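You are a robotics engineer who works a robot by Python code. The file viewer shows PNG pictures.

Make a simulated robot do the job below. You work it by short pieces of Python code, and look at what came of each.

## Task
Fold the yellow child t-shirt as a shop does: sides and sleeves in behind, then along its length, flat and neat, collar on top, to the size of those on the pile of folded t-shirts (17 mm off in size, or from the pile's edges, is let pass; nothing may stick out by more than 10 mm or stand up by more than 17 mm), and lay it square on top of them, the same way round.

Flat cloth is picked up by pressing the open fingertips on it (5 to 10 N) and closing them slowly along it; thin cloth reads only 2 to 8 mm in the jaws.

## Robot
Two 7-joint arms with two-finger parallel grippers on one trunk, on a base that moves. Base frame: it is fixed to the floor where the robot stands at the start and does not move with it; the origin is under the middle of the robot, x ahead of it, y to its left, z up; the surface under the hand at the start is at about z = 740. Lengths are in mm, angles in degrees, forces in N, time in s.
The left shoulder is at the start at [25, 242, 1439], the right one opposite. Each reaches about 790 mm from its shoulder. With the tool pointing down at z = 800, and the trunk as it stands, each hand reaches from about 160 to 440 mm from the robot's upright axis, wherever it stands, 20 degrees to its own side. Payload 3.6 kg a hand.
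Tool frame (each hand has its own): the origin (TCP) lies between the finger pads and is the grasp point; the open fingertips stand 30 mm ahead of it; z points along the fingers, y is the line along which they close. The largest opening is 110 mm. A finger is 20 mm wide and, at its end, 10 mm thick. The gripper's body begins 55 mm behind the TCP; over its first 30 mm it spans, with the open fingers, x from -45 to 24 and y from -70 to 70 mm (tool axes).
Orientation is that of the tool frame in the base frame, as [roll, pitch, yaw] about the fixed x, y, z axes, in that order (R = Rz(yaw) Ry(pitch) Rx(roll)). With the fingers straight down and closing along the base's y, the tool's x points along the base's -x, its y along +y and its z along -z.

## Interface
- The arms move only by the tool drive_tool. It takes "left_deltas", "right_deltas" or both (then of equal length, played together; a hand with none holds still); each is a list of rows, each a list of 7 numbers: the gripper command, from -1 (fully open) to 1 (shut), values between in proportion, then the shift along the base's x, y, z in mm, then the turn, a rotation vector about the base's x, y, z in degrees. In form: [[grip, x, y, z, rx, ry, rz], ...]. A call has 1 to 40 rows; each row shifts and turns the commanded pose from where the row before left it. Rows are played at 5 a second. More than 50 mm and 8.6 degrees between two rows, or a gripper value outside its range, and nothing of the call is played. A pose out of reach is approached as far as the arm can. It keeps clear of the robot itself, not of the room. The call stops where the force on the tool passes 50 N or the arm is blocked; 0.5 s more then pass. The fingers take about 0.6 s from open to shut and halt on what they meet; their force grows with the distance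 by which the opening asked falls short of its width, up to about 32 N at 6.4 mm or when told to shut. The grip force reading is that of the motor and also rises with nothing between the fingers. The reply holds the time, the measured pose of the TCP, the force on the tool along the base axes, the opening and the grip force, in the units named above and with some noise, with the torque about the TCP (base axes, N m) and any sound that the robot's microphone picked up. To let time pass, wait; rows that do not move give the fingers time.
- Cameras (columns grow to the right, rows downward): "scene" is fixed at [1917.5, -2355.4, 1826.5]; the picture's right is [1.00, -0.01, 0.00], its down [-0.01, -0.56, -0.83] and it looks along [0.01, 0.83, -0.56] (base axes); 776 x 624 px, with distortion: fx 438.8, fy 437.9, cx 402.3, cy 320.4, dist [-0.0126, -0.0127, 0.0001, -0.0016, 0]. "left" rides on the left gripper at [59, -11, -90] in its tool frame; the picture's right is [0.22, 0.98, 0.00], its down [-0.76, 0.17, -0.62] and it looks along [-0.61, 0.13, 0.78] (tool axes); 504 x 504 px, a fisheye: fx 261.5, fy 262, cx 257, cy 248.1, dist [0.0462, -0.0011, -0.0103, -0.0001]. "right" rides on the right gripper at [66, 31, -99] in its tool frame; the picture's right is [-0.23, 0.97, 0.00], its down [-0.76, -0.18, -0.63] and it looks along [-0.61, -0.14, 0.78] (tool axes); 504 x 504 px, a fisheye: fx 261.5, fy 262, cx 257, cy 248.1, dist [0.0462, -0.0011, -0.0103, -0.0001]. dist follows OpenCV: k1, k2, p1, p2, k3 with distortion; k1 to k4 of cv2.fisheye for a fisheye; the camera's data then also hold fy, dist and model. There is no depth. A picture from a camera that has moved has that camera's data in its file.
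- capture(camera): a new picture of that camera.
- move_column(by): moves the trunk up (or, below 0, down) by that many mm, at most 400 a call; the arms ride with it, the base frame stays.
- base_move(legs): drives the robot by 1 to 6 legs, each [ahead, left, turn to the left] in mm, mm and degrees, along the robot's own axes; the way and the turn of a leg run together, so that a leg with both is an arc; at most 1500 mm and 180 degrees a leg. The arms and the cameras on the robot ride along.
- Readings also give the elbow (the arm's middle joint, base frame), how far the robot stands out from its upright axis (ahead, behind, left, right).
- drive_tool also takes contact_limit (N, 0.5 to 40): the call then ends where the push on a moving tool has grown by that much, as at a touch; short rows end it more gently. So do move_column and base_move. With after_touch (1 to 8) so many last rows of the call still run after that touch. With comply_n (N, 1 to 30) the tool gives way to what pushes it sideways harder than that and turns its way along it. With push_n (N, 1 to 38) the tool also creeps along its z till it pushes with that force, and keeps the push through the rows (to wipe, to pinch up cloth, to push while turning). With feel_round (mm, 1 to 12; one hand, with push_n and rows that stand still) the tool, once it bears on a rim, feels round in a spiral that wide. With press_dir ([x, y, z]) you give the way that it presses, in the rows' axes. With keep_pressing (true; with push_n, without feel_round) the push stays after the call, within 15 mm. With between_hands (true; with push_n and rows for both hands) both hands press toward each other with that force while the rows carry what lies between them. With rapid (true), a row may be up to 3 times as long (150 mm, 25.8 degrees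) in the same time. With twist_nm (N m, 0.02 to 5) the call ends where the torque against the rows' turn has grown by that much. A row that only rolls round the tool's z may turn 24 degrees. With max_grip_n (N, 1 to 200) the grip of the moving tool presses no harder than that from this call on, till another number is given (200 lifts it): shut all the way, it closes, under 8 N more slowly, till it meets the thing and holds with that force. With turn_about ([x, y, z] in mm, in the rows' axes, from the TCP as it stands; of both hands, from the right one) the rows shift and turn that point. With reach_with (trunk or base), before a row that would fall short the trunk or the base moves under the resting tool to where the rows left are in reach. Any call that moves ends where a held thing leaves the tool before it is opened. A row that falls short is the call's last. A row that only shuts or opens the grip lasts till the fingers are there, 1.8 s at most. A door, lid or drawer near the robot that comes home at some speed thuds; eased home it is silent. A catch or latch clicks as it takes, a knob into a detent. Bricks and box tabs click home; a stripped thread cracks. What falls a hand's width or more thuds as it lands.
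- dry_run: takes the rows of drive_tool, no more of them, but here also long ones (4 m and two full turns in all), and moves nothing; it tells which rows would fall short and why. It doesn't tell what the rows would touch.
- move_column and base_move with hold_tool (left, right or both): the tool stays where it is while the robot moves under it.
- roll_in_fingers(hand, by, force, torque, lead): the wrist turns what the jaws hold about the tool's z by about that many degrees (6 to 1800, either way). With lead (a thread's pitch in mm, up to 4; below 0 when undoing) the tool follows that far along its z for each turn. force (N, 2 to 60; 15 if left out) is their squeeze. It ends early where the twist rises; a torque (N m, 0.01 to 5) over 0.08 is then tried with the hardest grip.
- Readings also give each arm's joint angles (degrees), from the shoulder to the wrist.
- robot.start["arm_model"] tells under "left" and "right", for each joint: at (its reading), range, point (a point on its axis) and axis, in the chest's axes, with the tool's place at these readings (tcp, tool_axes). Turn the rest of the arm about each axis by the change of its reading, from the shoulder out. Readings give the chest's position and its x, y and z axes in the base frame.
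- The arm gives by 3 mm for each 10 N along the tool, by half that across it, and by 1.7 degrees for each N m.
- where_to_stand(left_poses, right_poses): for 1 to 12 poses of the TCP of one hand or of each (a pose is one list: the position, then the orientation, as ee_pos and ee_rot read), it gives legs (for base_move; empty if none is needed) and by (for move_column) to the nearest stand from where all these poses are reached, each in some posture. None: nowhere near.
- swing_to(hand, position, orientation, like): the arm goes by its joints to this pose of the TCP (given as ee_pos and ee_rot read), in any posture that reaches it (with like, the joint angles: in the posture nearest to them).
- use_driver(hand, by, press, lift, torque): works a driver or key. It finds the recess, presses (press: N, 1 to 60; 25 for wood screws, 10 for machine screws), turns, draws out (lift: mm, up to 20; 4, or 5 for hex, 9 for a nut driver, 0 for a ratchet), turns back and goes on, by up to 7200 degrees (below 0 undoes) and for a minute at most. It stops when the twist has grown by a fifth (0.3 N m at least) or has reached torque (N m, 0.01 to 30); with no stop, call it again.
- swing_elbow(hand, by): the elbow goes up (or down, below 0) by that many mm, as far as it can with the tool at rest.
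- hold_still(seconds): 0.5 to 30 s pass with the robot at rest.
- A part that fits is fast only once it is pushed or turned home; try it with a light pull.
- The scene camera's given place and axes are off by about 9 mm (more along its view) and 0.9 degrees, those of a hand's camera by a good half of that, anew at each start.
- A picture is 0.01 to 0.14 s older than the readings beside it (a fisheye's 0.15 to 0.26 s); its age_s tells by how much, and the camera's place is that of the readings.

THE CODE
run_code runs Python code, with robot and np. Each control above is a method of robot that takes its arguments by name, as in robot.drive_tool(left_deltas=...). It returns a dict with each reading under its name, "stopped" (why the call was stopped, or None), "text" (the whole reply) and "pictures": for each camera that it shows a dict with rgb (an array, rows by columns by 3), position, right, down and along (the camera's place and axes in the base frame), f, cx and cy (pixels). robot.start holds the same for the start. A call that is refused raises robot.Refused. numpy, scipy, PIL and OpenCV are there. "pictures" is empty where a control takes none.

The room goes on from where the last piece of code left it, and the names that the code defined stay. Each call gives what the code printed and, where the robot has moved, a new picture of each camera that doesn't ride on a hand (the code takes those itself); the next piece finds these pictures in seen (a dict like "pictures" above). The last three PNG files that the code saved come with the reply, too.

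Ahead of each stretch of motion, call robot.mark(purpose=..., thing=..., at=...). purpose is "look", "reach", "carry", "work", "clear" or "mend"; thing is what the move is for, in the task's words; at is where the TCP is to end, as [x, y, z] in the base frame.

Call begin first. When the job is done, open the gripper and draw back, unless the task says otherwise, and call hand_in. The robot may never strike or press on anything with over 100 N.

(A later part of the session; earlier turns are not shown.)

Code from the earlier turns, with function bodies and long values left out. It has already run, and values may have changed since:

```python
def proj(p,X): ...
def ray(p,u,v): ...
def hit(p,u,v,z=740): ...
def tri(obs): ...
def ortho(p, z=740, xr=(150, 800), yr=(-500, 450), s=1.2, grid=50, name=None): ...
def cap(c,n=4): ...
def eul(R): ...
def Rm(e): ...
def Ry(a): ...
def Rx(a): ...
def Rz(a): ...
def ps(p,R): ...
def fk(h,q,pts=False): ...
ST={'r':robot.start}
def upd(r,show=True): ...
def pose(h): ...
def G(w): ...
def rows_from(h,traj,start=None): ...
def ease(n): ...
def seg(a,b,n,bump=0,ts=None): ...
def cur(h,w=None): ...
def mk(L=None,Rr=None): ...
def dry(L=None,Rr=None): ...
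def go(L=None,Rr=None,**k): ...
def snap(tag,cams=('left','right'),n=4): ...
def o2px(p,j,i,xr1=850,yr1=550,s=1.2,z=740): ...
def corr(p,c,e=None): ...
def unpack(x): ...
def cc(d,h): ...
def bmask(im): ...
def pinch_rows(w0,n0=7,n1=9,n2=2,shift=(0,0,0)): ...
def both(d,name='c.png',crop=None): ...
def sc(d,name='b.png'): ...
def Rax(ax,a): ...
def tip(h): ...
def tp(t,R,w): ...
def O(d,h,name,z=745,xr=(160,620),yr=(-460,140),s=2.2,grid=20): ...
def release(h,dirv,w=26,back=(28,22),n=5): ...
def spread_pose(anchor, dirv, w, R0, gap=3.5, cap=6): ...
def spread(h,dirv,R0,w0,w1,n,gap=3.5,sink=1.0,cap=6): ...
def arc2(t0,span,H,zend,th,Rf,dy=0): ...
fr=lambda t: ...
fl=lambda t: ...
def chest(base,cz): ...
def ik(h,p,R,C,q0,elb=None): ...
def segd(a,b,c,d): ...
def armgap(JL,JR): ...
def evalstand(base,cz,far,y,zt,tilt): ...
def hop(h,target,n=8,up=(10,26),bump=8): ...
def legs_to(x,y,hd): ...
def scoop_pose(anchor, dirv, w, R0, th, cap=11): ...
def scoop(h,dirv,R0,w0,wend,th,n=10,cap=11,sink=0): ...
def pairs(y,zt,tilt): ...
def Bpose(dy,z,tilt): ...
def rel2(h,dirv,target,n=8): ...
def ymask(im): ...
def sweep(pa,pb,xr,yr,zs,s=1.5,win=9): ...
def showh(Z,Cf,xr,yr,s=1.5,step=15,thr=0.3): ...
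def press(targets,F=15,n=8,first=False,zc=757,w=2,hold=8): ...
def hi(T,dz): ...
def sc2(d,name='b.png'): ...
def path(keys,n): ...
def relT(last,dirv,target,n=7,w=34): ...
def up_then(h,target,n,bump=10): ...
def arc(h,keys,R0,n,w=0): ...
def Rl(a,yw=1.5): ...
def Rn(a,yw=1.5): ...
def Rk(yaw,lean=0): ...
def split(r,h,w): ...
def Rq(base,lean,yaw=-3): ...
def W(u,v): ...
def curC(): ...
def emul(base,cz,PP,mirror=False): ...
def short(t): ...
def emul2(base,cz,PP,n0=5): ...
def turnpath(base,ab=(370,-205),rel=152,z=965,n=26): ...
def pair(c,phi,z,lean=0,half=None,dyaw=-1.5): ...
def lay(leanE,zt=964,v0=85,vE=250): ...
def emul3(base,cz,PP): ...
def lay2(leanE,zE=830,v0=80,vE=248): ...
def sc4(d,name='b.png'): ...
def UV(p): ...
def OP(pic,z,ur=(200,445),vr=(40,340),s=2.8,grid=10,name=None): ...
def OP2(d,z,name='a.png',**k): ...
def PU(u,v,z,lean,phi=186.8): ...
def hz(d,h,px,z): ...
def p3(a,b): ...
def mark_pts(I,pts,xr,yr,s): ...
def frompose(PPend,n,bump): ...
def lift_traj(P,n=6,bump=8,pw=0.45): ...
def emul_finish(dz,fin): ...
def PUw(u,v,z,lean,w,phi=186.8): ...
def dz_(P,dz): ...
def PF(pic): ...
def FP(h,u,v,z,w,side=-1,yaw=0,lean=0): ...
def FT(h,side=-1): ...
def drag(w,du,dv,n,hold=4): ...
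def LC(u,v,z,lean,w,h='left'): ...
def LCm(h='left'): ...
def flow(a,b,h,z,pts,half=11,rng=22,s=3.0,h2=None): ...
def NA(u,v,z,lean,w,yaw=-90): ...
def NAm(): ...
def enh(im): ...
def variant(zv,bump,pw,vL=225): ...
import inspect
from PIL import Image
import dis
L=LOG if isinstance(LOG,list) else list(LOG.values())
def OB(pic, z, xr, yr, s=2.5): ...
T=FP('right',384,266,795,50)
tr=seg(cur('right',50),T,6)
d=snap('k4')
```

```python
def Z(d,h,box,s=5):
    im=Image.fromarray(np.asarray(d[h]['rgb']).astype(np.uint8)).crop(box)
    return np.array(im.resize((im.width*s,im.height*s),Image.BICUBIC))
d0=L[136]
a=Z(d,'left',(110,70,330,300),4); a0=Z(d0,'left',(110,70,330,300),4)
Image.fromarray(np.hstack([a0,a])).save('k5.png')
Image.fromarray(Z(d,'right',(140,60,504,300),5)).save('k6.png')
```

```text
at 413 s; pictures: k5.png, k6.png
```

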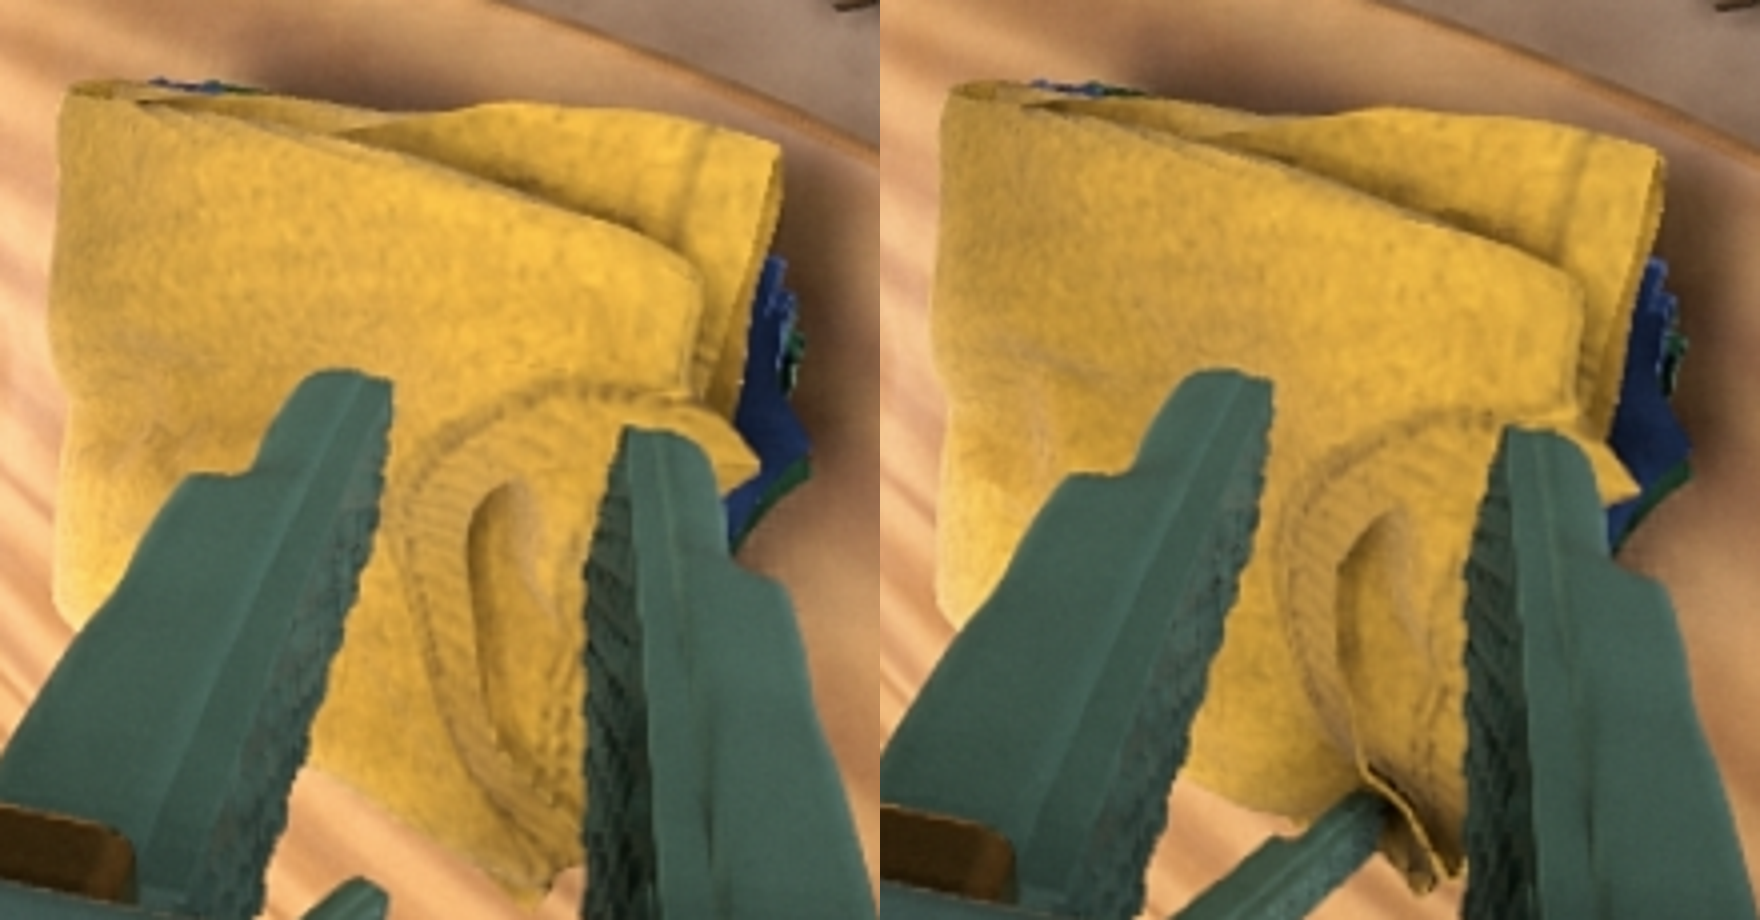

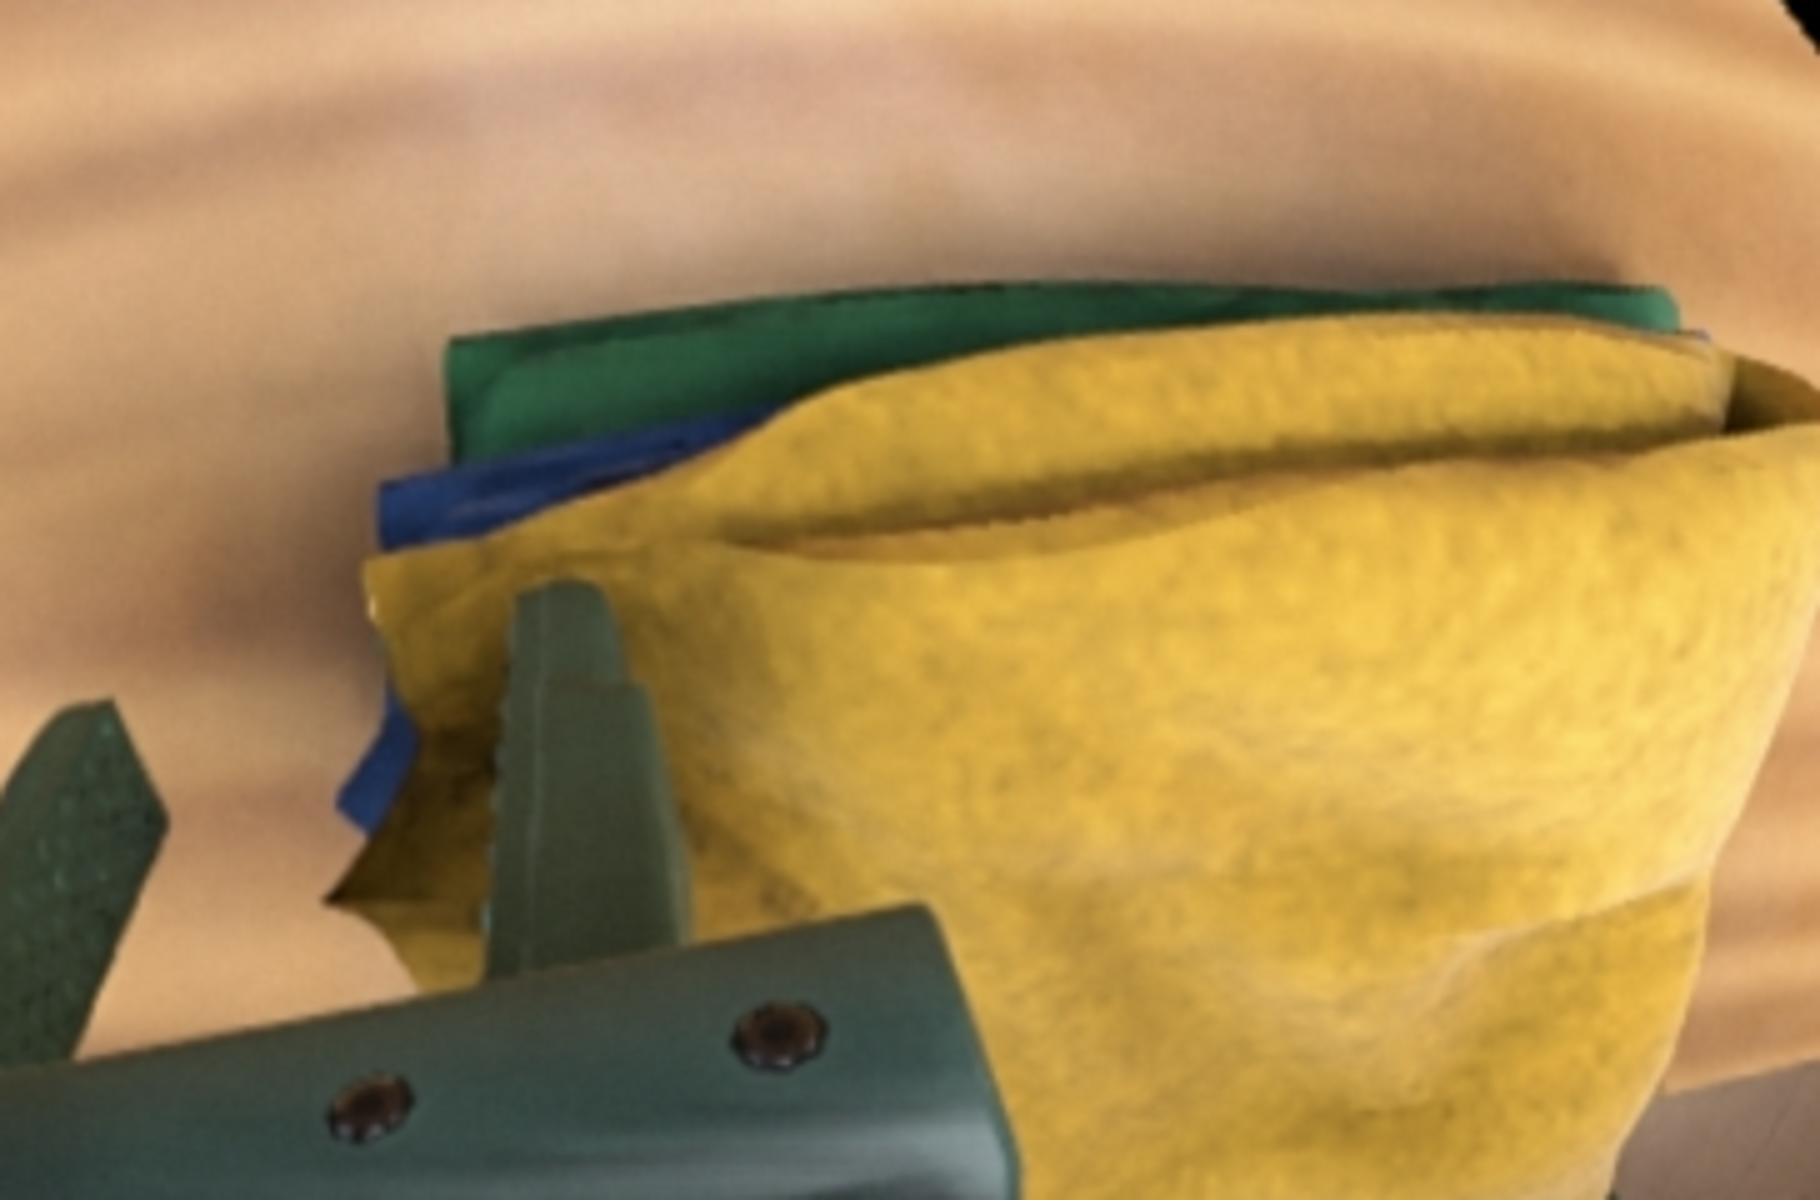

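```python
pl=cc(d,'left'); pr=cc(d,'right')
print('Lcam',UV(pl['position']),pl['position'][2],'Rcam',UV(pr['position']),pr['position'][2])
def HZ(p,u,v,zs=(785,795,805)):
    return [np.round(UV(hit(p,u,v,z)),1).tolist() for z in zs]
for nm,(x,y) in dict(hemc=(1660,148),hemmid=(1380,108),hemroot=(1228,132),sh=(1580,285),foldc=(948,88),blue=(1655,258),tipN=(1638,490),bluetip=(1690,462)).items():
    print(nm,HZ(pl,110+(x-880)/4,70+y/4))
for nm,(x,y) in dict(hemF=(363,560),blueF=(380,485),greenF=(447,342),hemmid=(1050,342),tipF=(325,900),bluetip=(338,803),foldF=(1735,352),blueFold=(1705,333)).items():
    print(nm,HZ(pr,140+x/5,60+y/5,(770,780,790,800)))
```

```text
Lcam [200.8 351.6 971.7] 971.6622604639372 Rcam [459.6 246.5 929.6] 929.5603433915675
hemc [[217.8, 278.7, 785.0], [216.9, 282.6, 795.0], [216.0, 286.5, 805.0]]
hemmid [[226.4, 216.8, 785.0], [225.1, 224.0, 795.0], [223.7, 231.3, 805.0]]
hemroot [[240.7, 175.4, 785.0], [238.6, 184.8, 795.0], [236.4, 194.3, 805.0]]
sh [[247.8, 271.1, 785.0], [245.3, 275.4, 795.0], [242.8, 279.7, 805.0]]
foldc [[247.4, 54.9, 785.0], [244.9, 70.8, 795.0], [242.4, 86.7, 805.0]]
blue [[237.6, 284.1, 785.0], [235.6, 287.7, 795.0], [233.6, 291.3, 805.0]]
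tipN [[281.9, 295.4, 785.0], [277.6, 298.4, 795.0], [273.2, 301.4, 805.0]]
bluetip [[271.8, 303.4, 785.0], [268.0, 306.0, 795.0], [264.2, 308.6, 805.0]]
hemF [[403.7, 287.1, 770.0], [407.2, 284.5, 780.0], [410.7, 282.0, 790.0], [414.3, 279.4, 800.0]]
blueF [[413.0, 281.9, 770.0], [415.9, 279.7, 780.0], [418.9, 277.4, 790.0], [421.8, 275.2, 800.0]]
greenF [[428.6, 268.8, 770.0], [430.6, 267.4, 780.0], [432.5, 266.0, 790.0], [434.5, 264.6, 800.0]]
hemmid [[414.3, 196.0, 770.0], [417.2, 199.2, 780.0], [420.0, 202.4, 790.0], [422.8, 205.5, 800.0]]
tipF [[352.6, 310.1, 770.0], [359.4, 306.1, 780.0], [366.1, 302.2, 790.0], [372.8, 298.2, 800.0]]
bluetip [[368.8, 302.3, 770.0], [374.5, 298.8, 780.0], [380.2, 295.3, 790.0], [385.9, 291.8, 800.0]]
foldF [[405.1, 80.7, 770.0], [408.6, 91.1, 780.0], [412.0, 101.5, 790.0], [415.4, 111.9, 800.0]]
blueFold [[408.2, 88.0, 770.0], [411.5, 97.9, 780.0], [414.7, 107.9, 790.0], [417.9, 117.8, 800.0]]
at 413 s; pictures: none, as the robot has not moved
```

```python
rows=[]
for ids,h in (((63,64,65),'right'),((69,70,71),'left'),((66,67,68),'left')):
    rows.append(np.hstack([OB(cc(L[i],h),747,(190,470),(-530,-290),2.4) for i in ids]))
Image.fromarray(np.vstack(rows[:2])).save('k7.png')
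for i in range(58,74):
    r=L[i]['r']; print(i,np.round(r['left_ee_pos']),np.round(r['left_ee_rot']),r['left_width'],np.round(r['left_contact_force'],1),'|',np.round(r['right_ee_pos']),np.round(r['right_ee_rot']),r['right_width'],np.round(r['right_contact_force'],1))
```

```text
58 [ 461. -372.  818.] [-180.    0.  -72.] 2.5 [-1.5 -0.1  0.1] | [ 209. -389.  814.] [-172.    0.  -92.] 5.6 [ 2.3  0.3 -0.6]
59 [ 379. -411.  786.] [-172.   -0.  -91.] 2.5 [-0.6  0.1  0.4] | [ 213. -396.  789.] [-165.    1.  -92.] 5.6 [ 0.8  0.2 -0.6]
60 [ 381. -436.  786.] [-177.    0.  -91.] 2.5 [-0.3  0.2 -0.1] | [ 230. -428.  796.] [-165.    1.  -92.] 5.6 [0.8 0.3 0.1]
61 [ 381. -436.  786.] [-177.    0.  -91.] 2.5 [-0.3  0.2 -0.1] | [ 230. -428.  796.] [-165.    1.  -92.] 5.6 [0.8 0.3 0.1]
62 [ 335. -292.  844.] [180.   0. -92.] 95.8 [-0.5 -0.1 -0.1] | [ 230. -428.  795.] [-165.    1.  -92.] 5.6 [ 0.9  0.1 -0.5]
63 [ 352. -299.  775.] [-178.   -0.  -90.] 57.7 [0.3 2.3 9.8] | [ 288. -440.  784.] [158.   0. -89.] 5.6 [0.7 0.2 0.3]
64 [ 352. -298.  775.] [-178.   -0.  -90.] 57.7 [0.3 0.7 9.1] | [ 269. -439.  784.] [158.   0. -89.] 5.6 [1.1 0.  0. ]
65 [ 352. -298.  775.] [-178.   -0.  -90.] 57.7 [0.3 0.4 8.9] | [ 345. -440.  865.] [-180.    0.  -89.] 13.7 [ 0.8  0.3 -0.2]
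66 [ 406. -379.  777.] [179.   0.  -3.] 65.0 [-0.8  0.9  7.8] | [ 268. -452.  845.] [ 180.    0. -175.] 35.8 [0.7 0.3 0.1]
67 [ 406. -398.  777.] [179.   0.  -3.] 103.6 [0.4 1.2 9.9] | [ 268. -452.  845.] [ 180.    0. -175.] 35.8 [0.5 0.1 0. ]
68 [ 418. -436.  819.] [-179.    0.    0.] 35.8 [-0.5  0.   0.1] | [ 269. -452.  845.] [ 180.   -0. -175.] 35.8 [0.3 0.1 0. ]
69 [ 412. -433.  777.] [180.  -0.   6.] 35.6 [-0.2  3.1 12.1] | [ 268. -451.  845.] [ 180.    0. -175.] 35.8 [ 0.7  0.1 -0.1]
70 [ 413. -439.  776.] [179.   0.   6.] 61.6 [ 0.   3.8 12.1] | [ 268. -452.  845.] [ 180.    0. -175.] 35.8 [ 0.5  0.3 -0.1]
71 [ 411. -426.  776.] [179.   0.   6.] 89.3 [ 0.5 -3.5 13.3] | [ 268. -452.  845.] [ 180.    0. -175.] 35.8 [ 0.5  0.2 -0.4]
72 [ 416. -462.  813.] [179.   0.   4.] 35.8 [-0.5  0.3  0.1] | [ 266. -468.  820.] [-180.   -0. -174.] 35.8 [ 0.4  0.3 -0.3]
73 [ 415. -462.  814.] [179.   0.   4.] 35.8 [-0.4  0.  -0.1] | [ 286. -292.  778.] [-174.    0. -177.] 7.6 [-0.5  0.8  7.5]
at 413 s; pictures: k7.png
```

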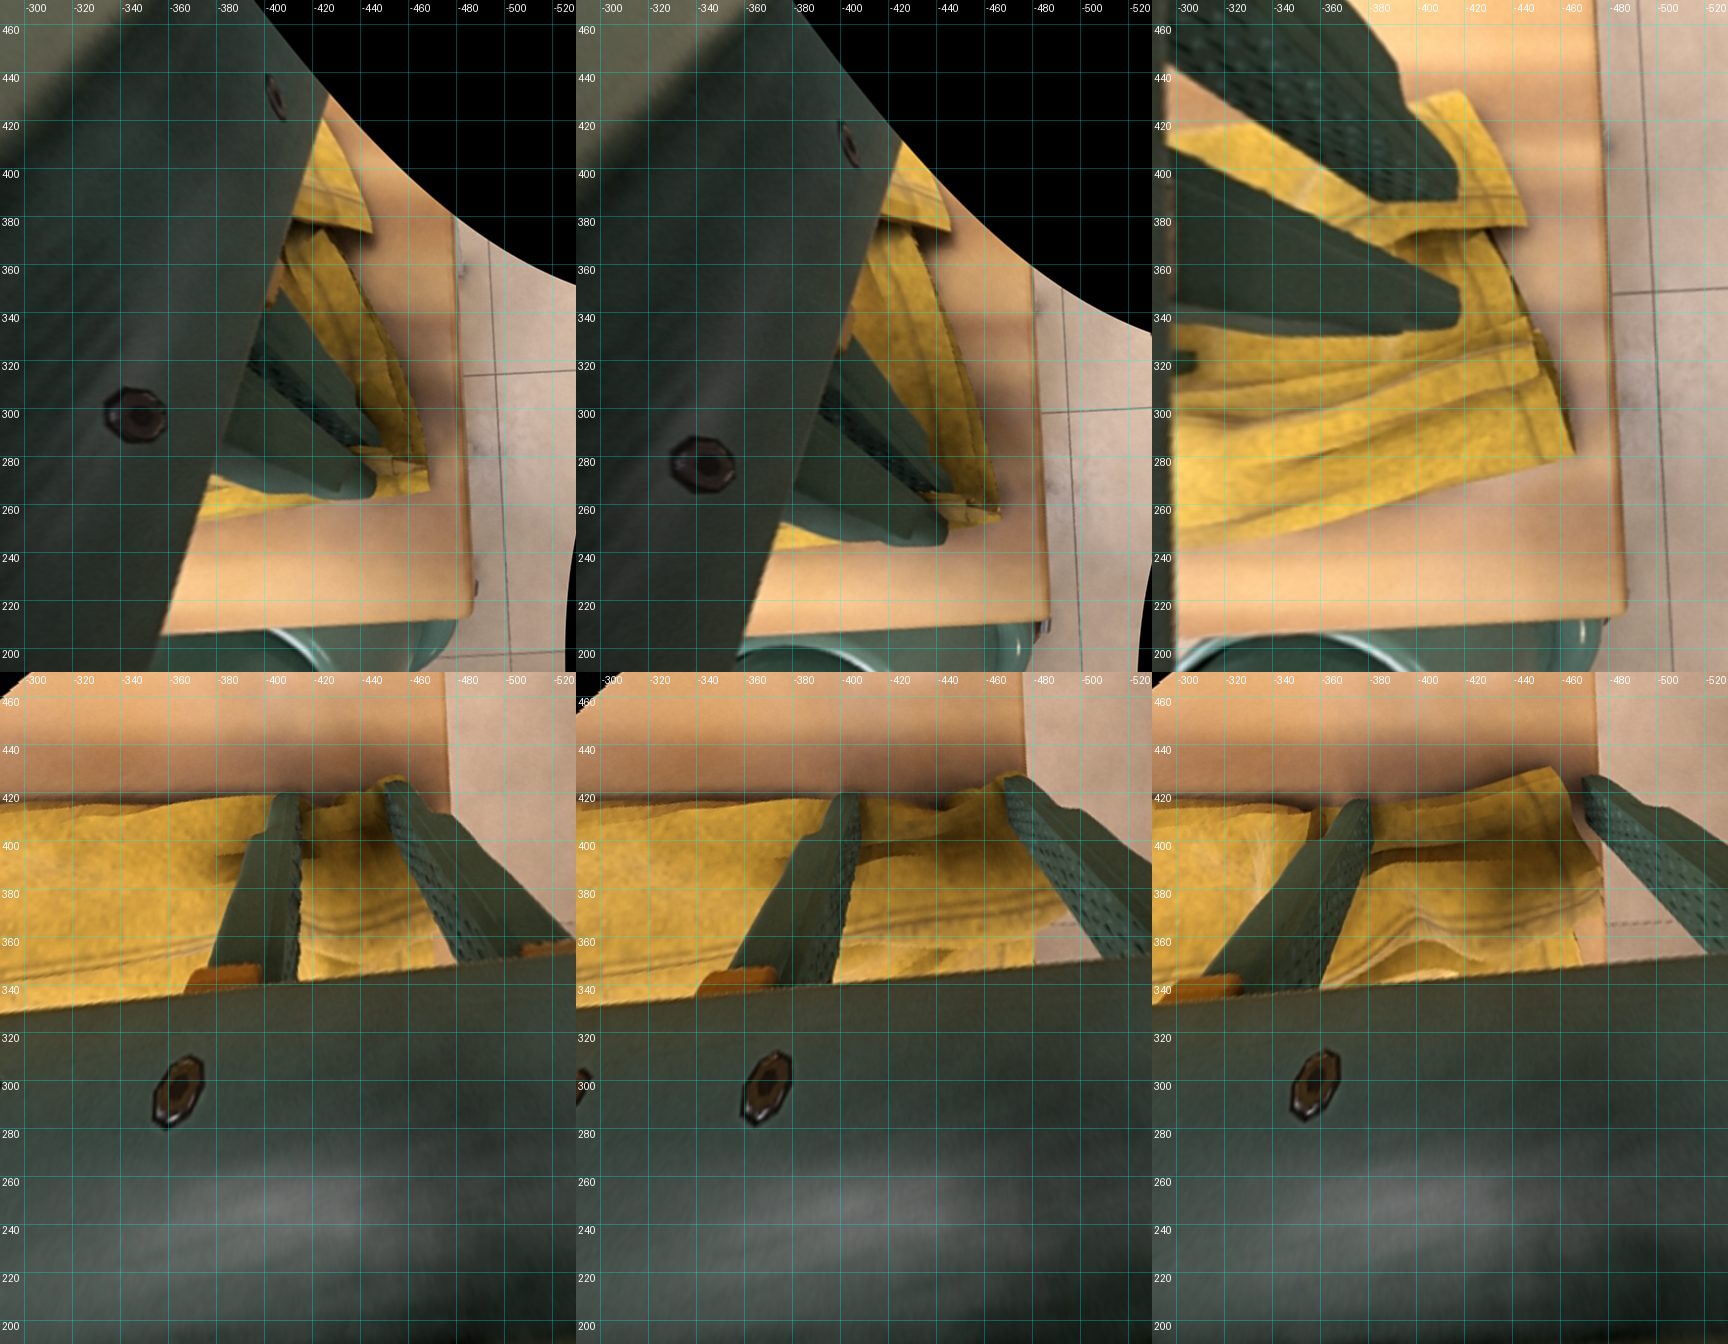

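```python
ids=[103,105,110,114,117,120,127,131,132]
tiles=[]
from PIL import ImageDraw
for i in ids:
    t=OP(cc(L[i],'left'),788,ur=(195,330),vr=(130,320),s=3.3)
    t=t if isinstance(t,Image.Image) else Image.fromarray(np.array(t))
    ImageDraw.Draw(t).text((40,20),str(i)+' '+L[i]['tag'],fill=(255,0,0))
    tiles.append(np.array(t))
Image.fromarray(np.vstack([np.hstack(tiles[k:k+3]) for k in (0,3,6)])).save('k8.png')
```

```text
at 413 s; pictures: k8.png
```

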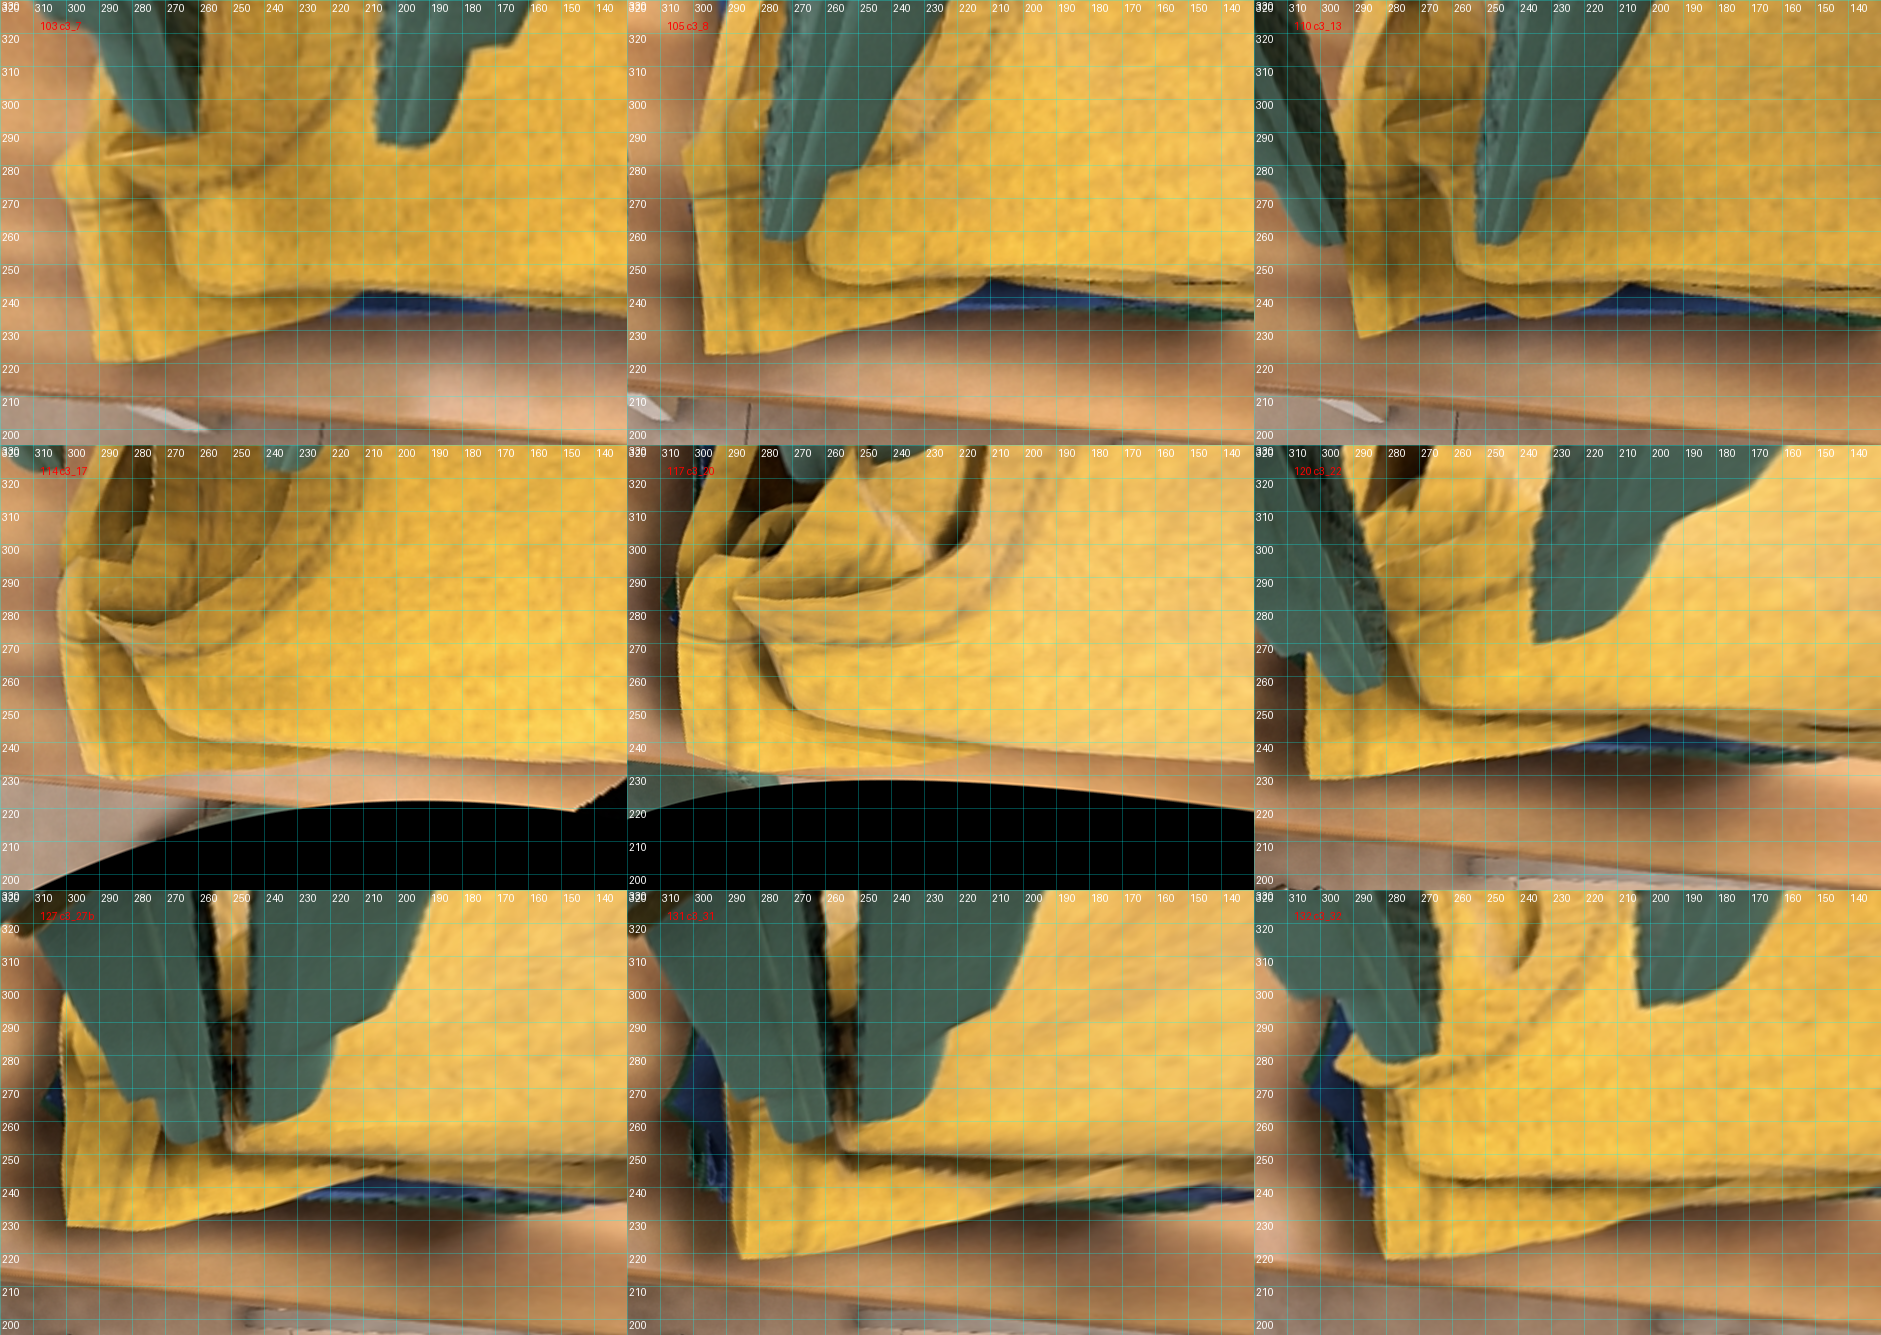

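```python
rows=[]
for ids in ((80,82),(86,45)):
    rows.append(np.hstack([OB(cc(L[i],h),748,(215,460),(-200,-20),2.6) for i in ids for h in ('left','right')]))
Image.fromarray(np.vstack(rows)).save('k9.png')
```

```text
at 413 s; pictures: k9.png
```

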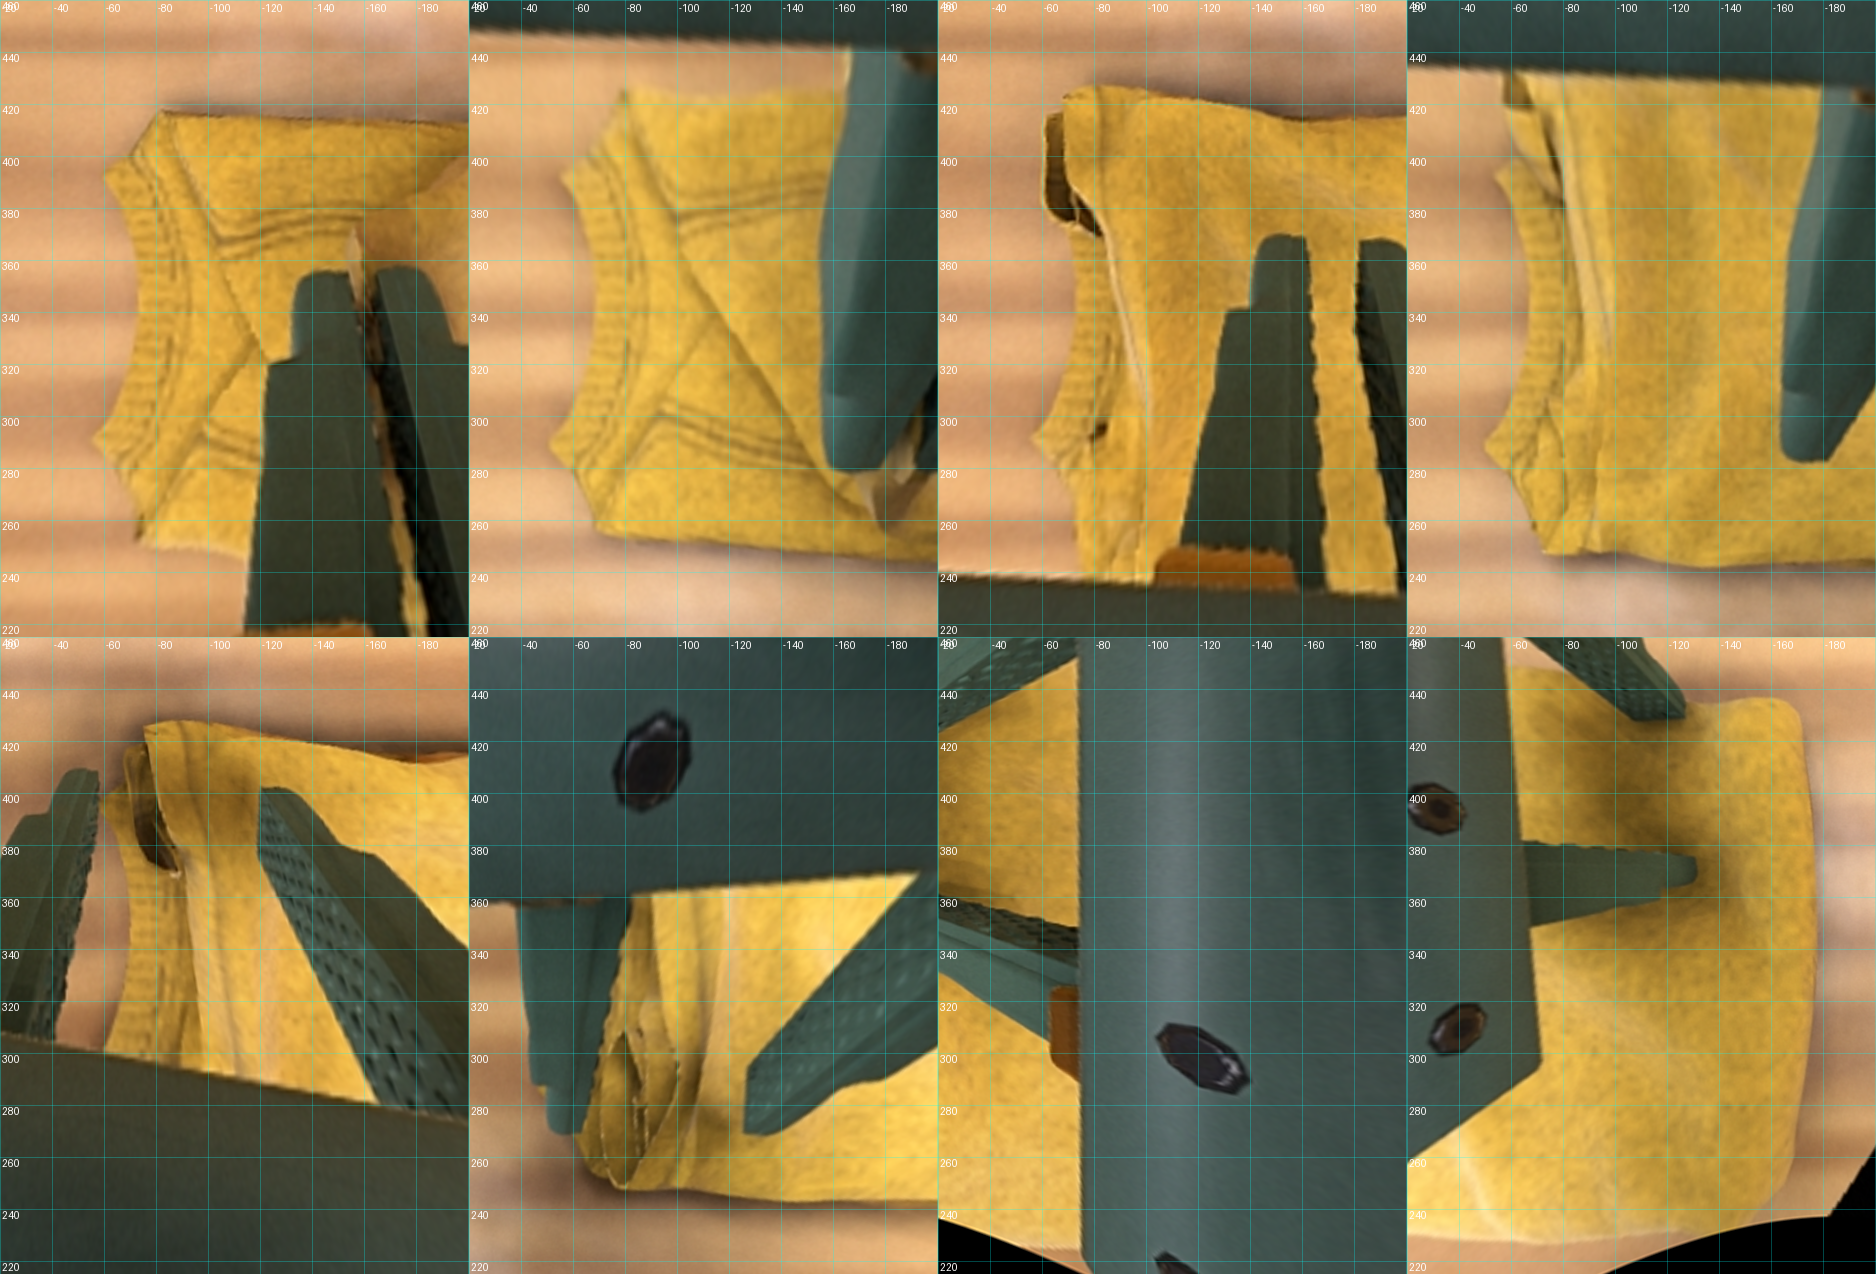

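```python
robot.mark(purpose='mend',thing='yellow t-shirt: far shoulder, to draw the hem corner in',at=[float(x) for x in FP('right',402,261,791,50)[0]])
r=upd(robot.drive_tool(right_deltas=drag(50,8,-2,6,2),push_n=8.5))
print(FT('right'))
d1=d
d=snap('k10'); OP2(d,790,'k10.png',ur=(195,445),vr=(60,330),s=3.4)
```

```text
stopped: None
left [204.7 344.4 906. ] [-147.1    0.  -171.4] F [-0.4 -1.5 -0.6] w 24.1 gf 0.0 q [ 60.  30. -79.  95. 109. -78.  55.]
right [355.8 346.1 820.9] [179.8   0.3   8.4] F [-2.8  0.1  7.8] w 50.4 gf 0.1 q [ 43. -12. -21.  50. 148. 110.  13.]
base [-108.9, 104.2, 33.0] chest [-82.6, 120.7, 1263.0] t 414.6
[401.9 260.8 791. ]
at 415 s; pictures: scene, k10.png
```

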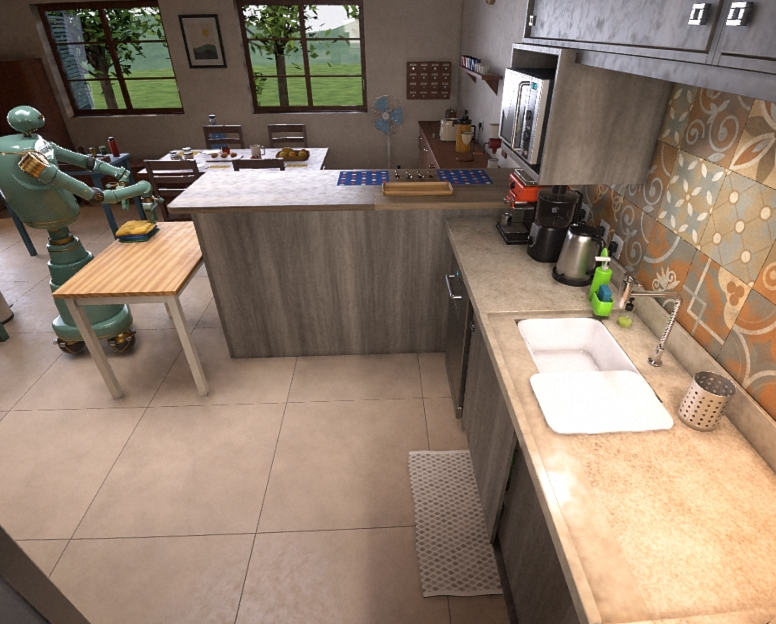

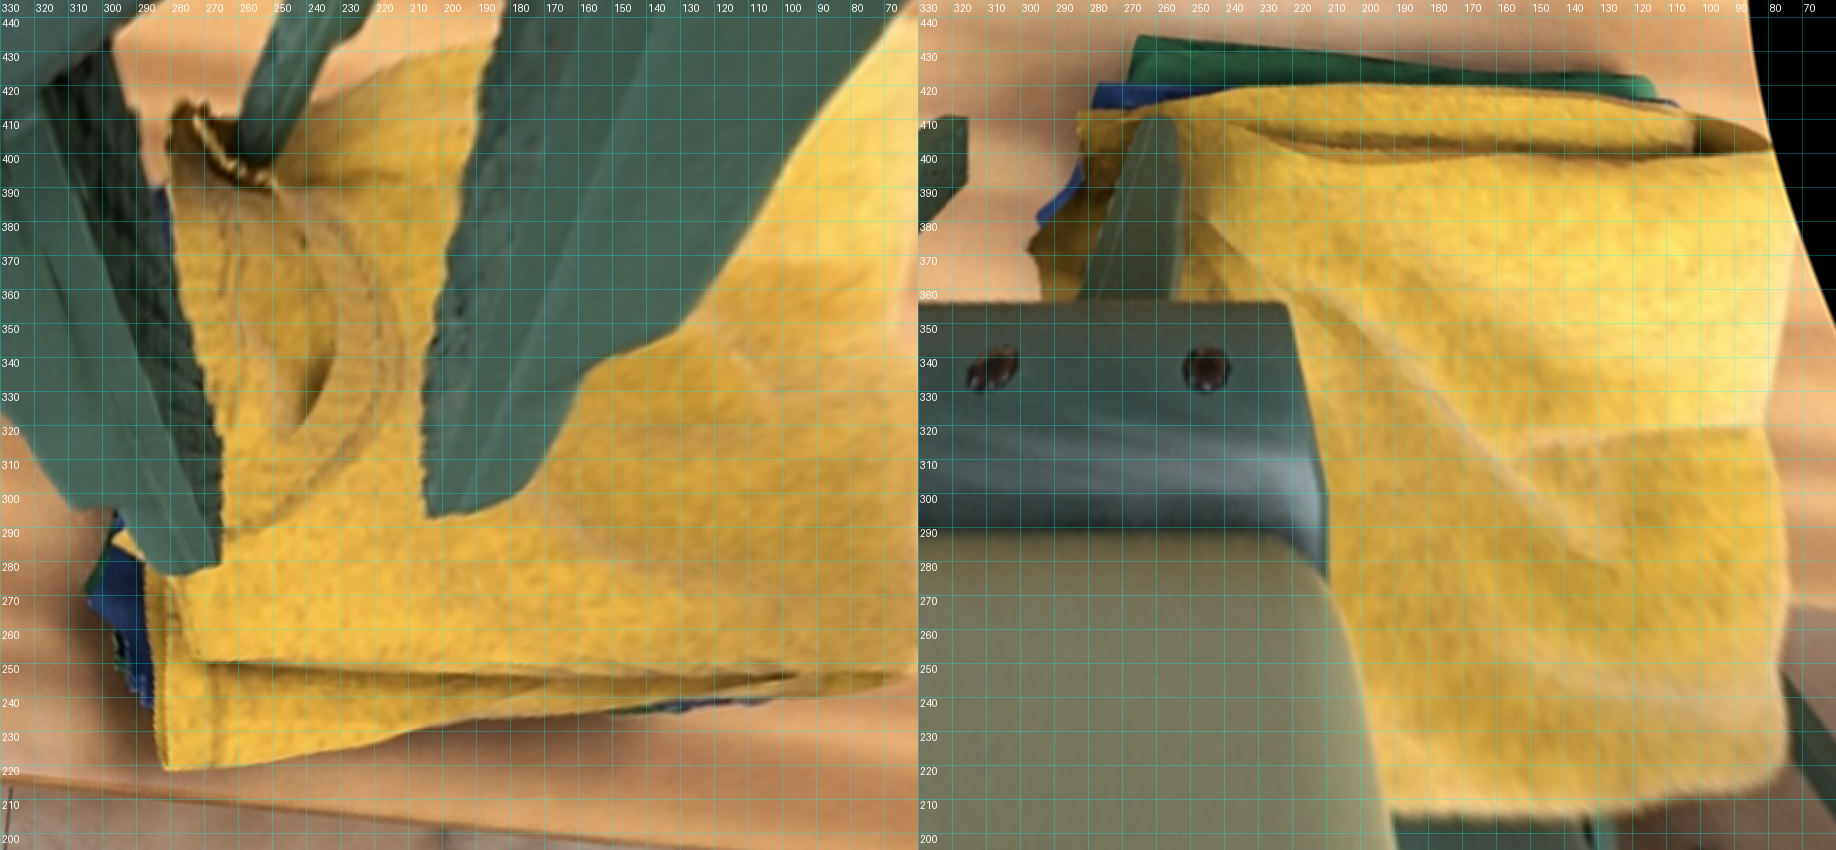

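```python
print(LCm())
p,R=pose('left'); w=ST['r']['left_width']
def UVZ(p): return np.r_[UV(p)[:2],p[2]]
for s in (-1,1):
    for off in (0,10):
        print(s,off,np.round(UVZ(p+R@np.array([0,s*(w/2+off),30])),1))
print(np.round(R,2))
T=LC(240,273,786,33,50); print(T)
for s in (-1,1):
    for off in (0,10):
        print(s,off,np.round(UVZ(T[0]+T[1]@np.array([0,s*(25+off),30])),1))
# where the left camera sees its own fingertip
for i in (122,123,126):
    r_=L[i]['r']; print(i,r_['left_ee_pos'],r_['left_ee_rot'],r_['left_width'],r_['left_contact_force'])
```

```text
[252.3 305.1 874.3]
-1 0 [252.4 284.8 887.4]
-1 10 [252.5 276.4 892.8]
1 0 [252.3 305.1 874.3]
1 10 [252.3 313.5 868.8]
[[-1.  -0.1  0.1]
 [-0.1  0.8 -0.5]
 [-0.  -0.5 -0.8]]
(array([198.7, 300.2, 824.8]), array([[-1. , -0.1,  0.1],
       [-0.1,  0.8, -0.5],
       [ 0. , -0.5, -0.8]]), 50)
-1 0 [240.  231.1 813.2]
-1 10 [240.  222.7 818.7]
1 0 [240. 273. 786.]
1 10 [240.  281.4 780.6]
122 [208.0, 330.4, 826.0] [-137.7, -0.3, -171.5] 25.2 [-0.5, -1.0, -0.2]
123 [210.9, 313.6, 824.9] [-138.0, 0.0, -171.5] 24.9 [-0.3, -0.3, 0.8]
126 [209.5, 323.7, 834.6] [-138.2, 0.1, -171.9] 3.6 [-0.2, -2.2, -0.4]
at 415 s; pictures: none, as the robot has not moved
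```

```python
T=FP('left',238,270,797,2,side=0)
tr=seg(cur('left'),T,10)
print(short(robot.dry_run(**mk(L=tr))['text']))
tr2=seg(cur('left'),FP('left',262,270,788,2,side=0),10)
print(short(robot.dry_run(**mk(L=tr2))['text']))
```

```text
OK
OK
at 415 s; pictures: scene
```

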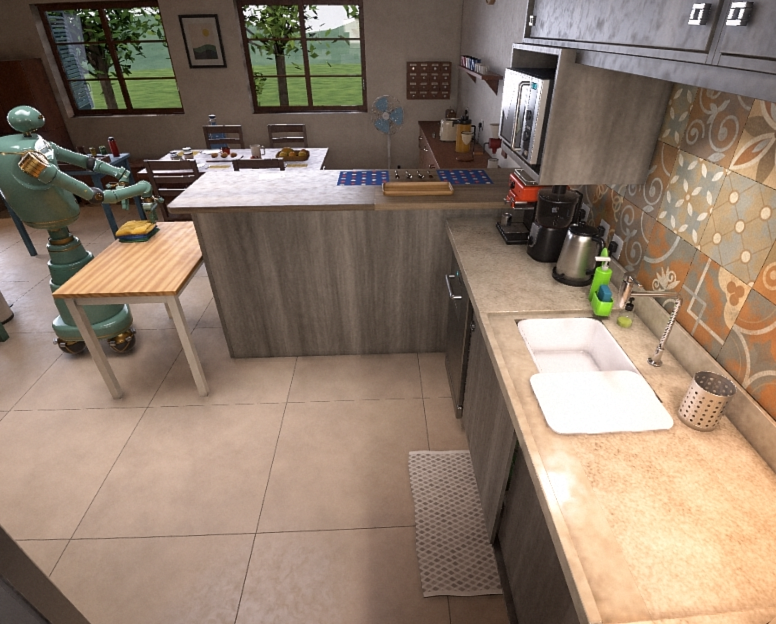

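```python
T=FP('left',238,270,806,2,side=0)
robot.mark(purpose='mend',thing='yellow t-shirt: near corner of the hem',at=[float(x) for x in FP('left',238,270,787,2,side=0)[0]])
r=go(L=seg(cur('left'),T,9))
d2=d
d=snap('k11'); OP2(d,790,'k11.png',ur=(195,445),vr=(60,330),s=3.4)
Image.fromarray(np.asarray(d['left']['rgb']).astype(np.uint8)).resize((1260,1260),Image.BICUBIC).save('k12.png')
```

```text
stopped: None
left [197.8 301.2 835.6] [-179.8   -0.4 -171.6] F [-0.7 -1.  -0.1] w 0.0 gf 25.2 q [ 65.  11. -98.  91.  88. -93.  88.]
right [356.2 346.  820.9] [179.8   0.2   8.4] F [-2.6  0.   7.9] w 50.4 gf 0.1 q [ 43. -12. -21.  50. 148. 110.  13.]
base [-108.9, 104.2, 33.0] chest [-82.5, 120.6, 1263.0] t 417.8
at 418 s; pictures: scene, k11.png, k12.png
```

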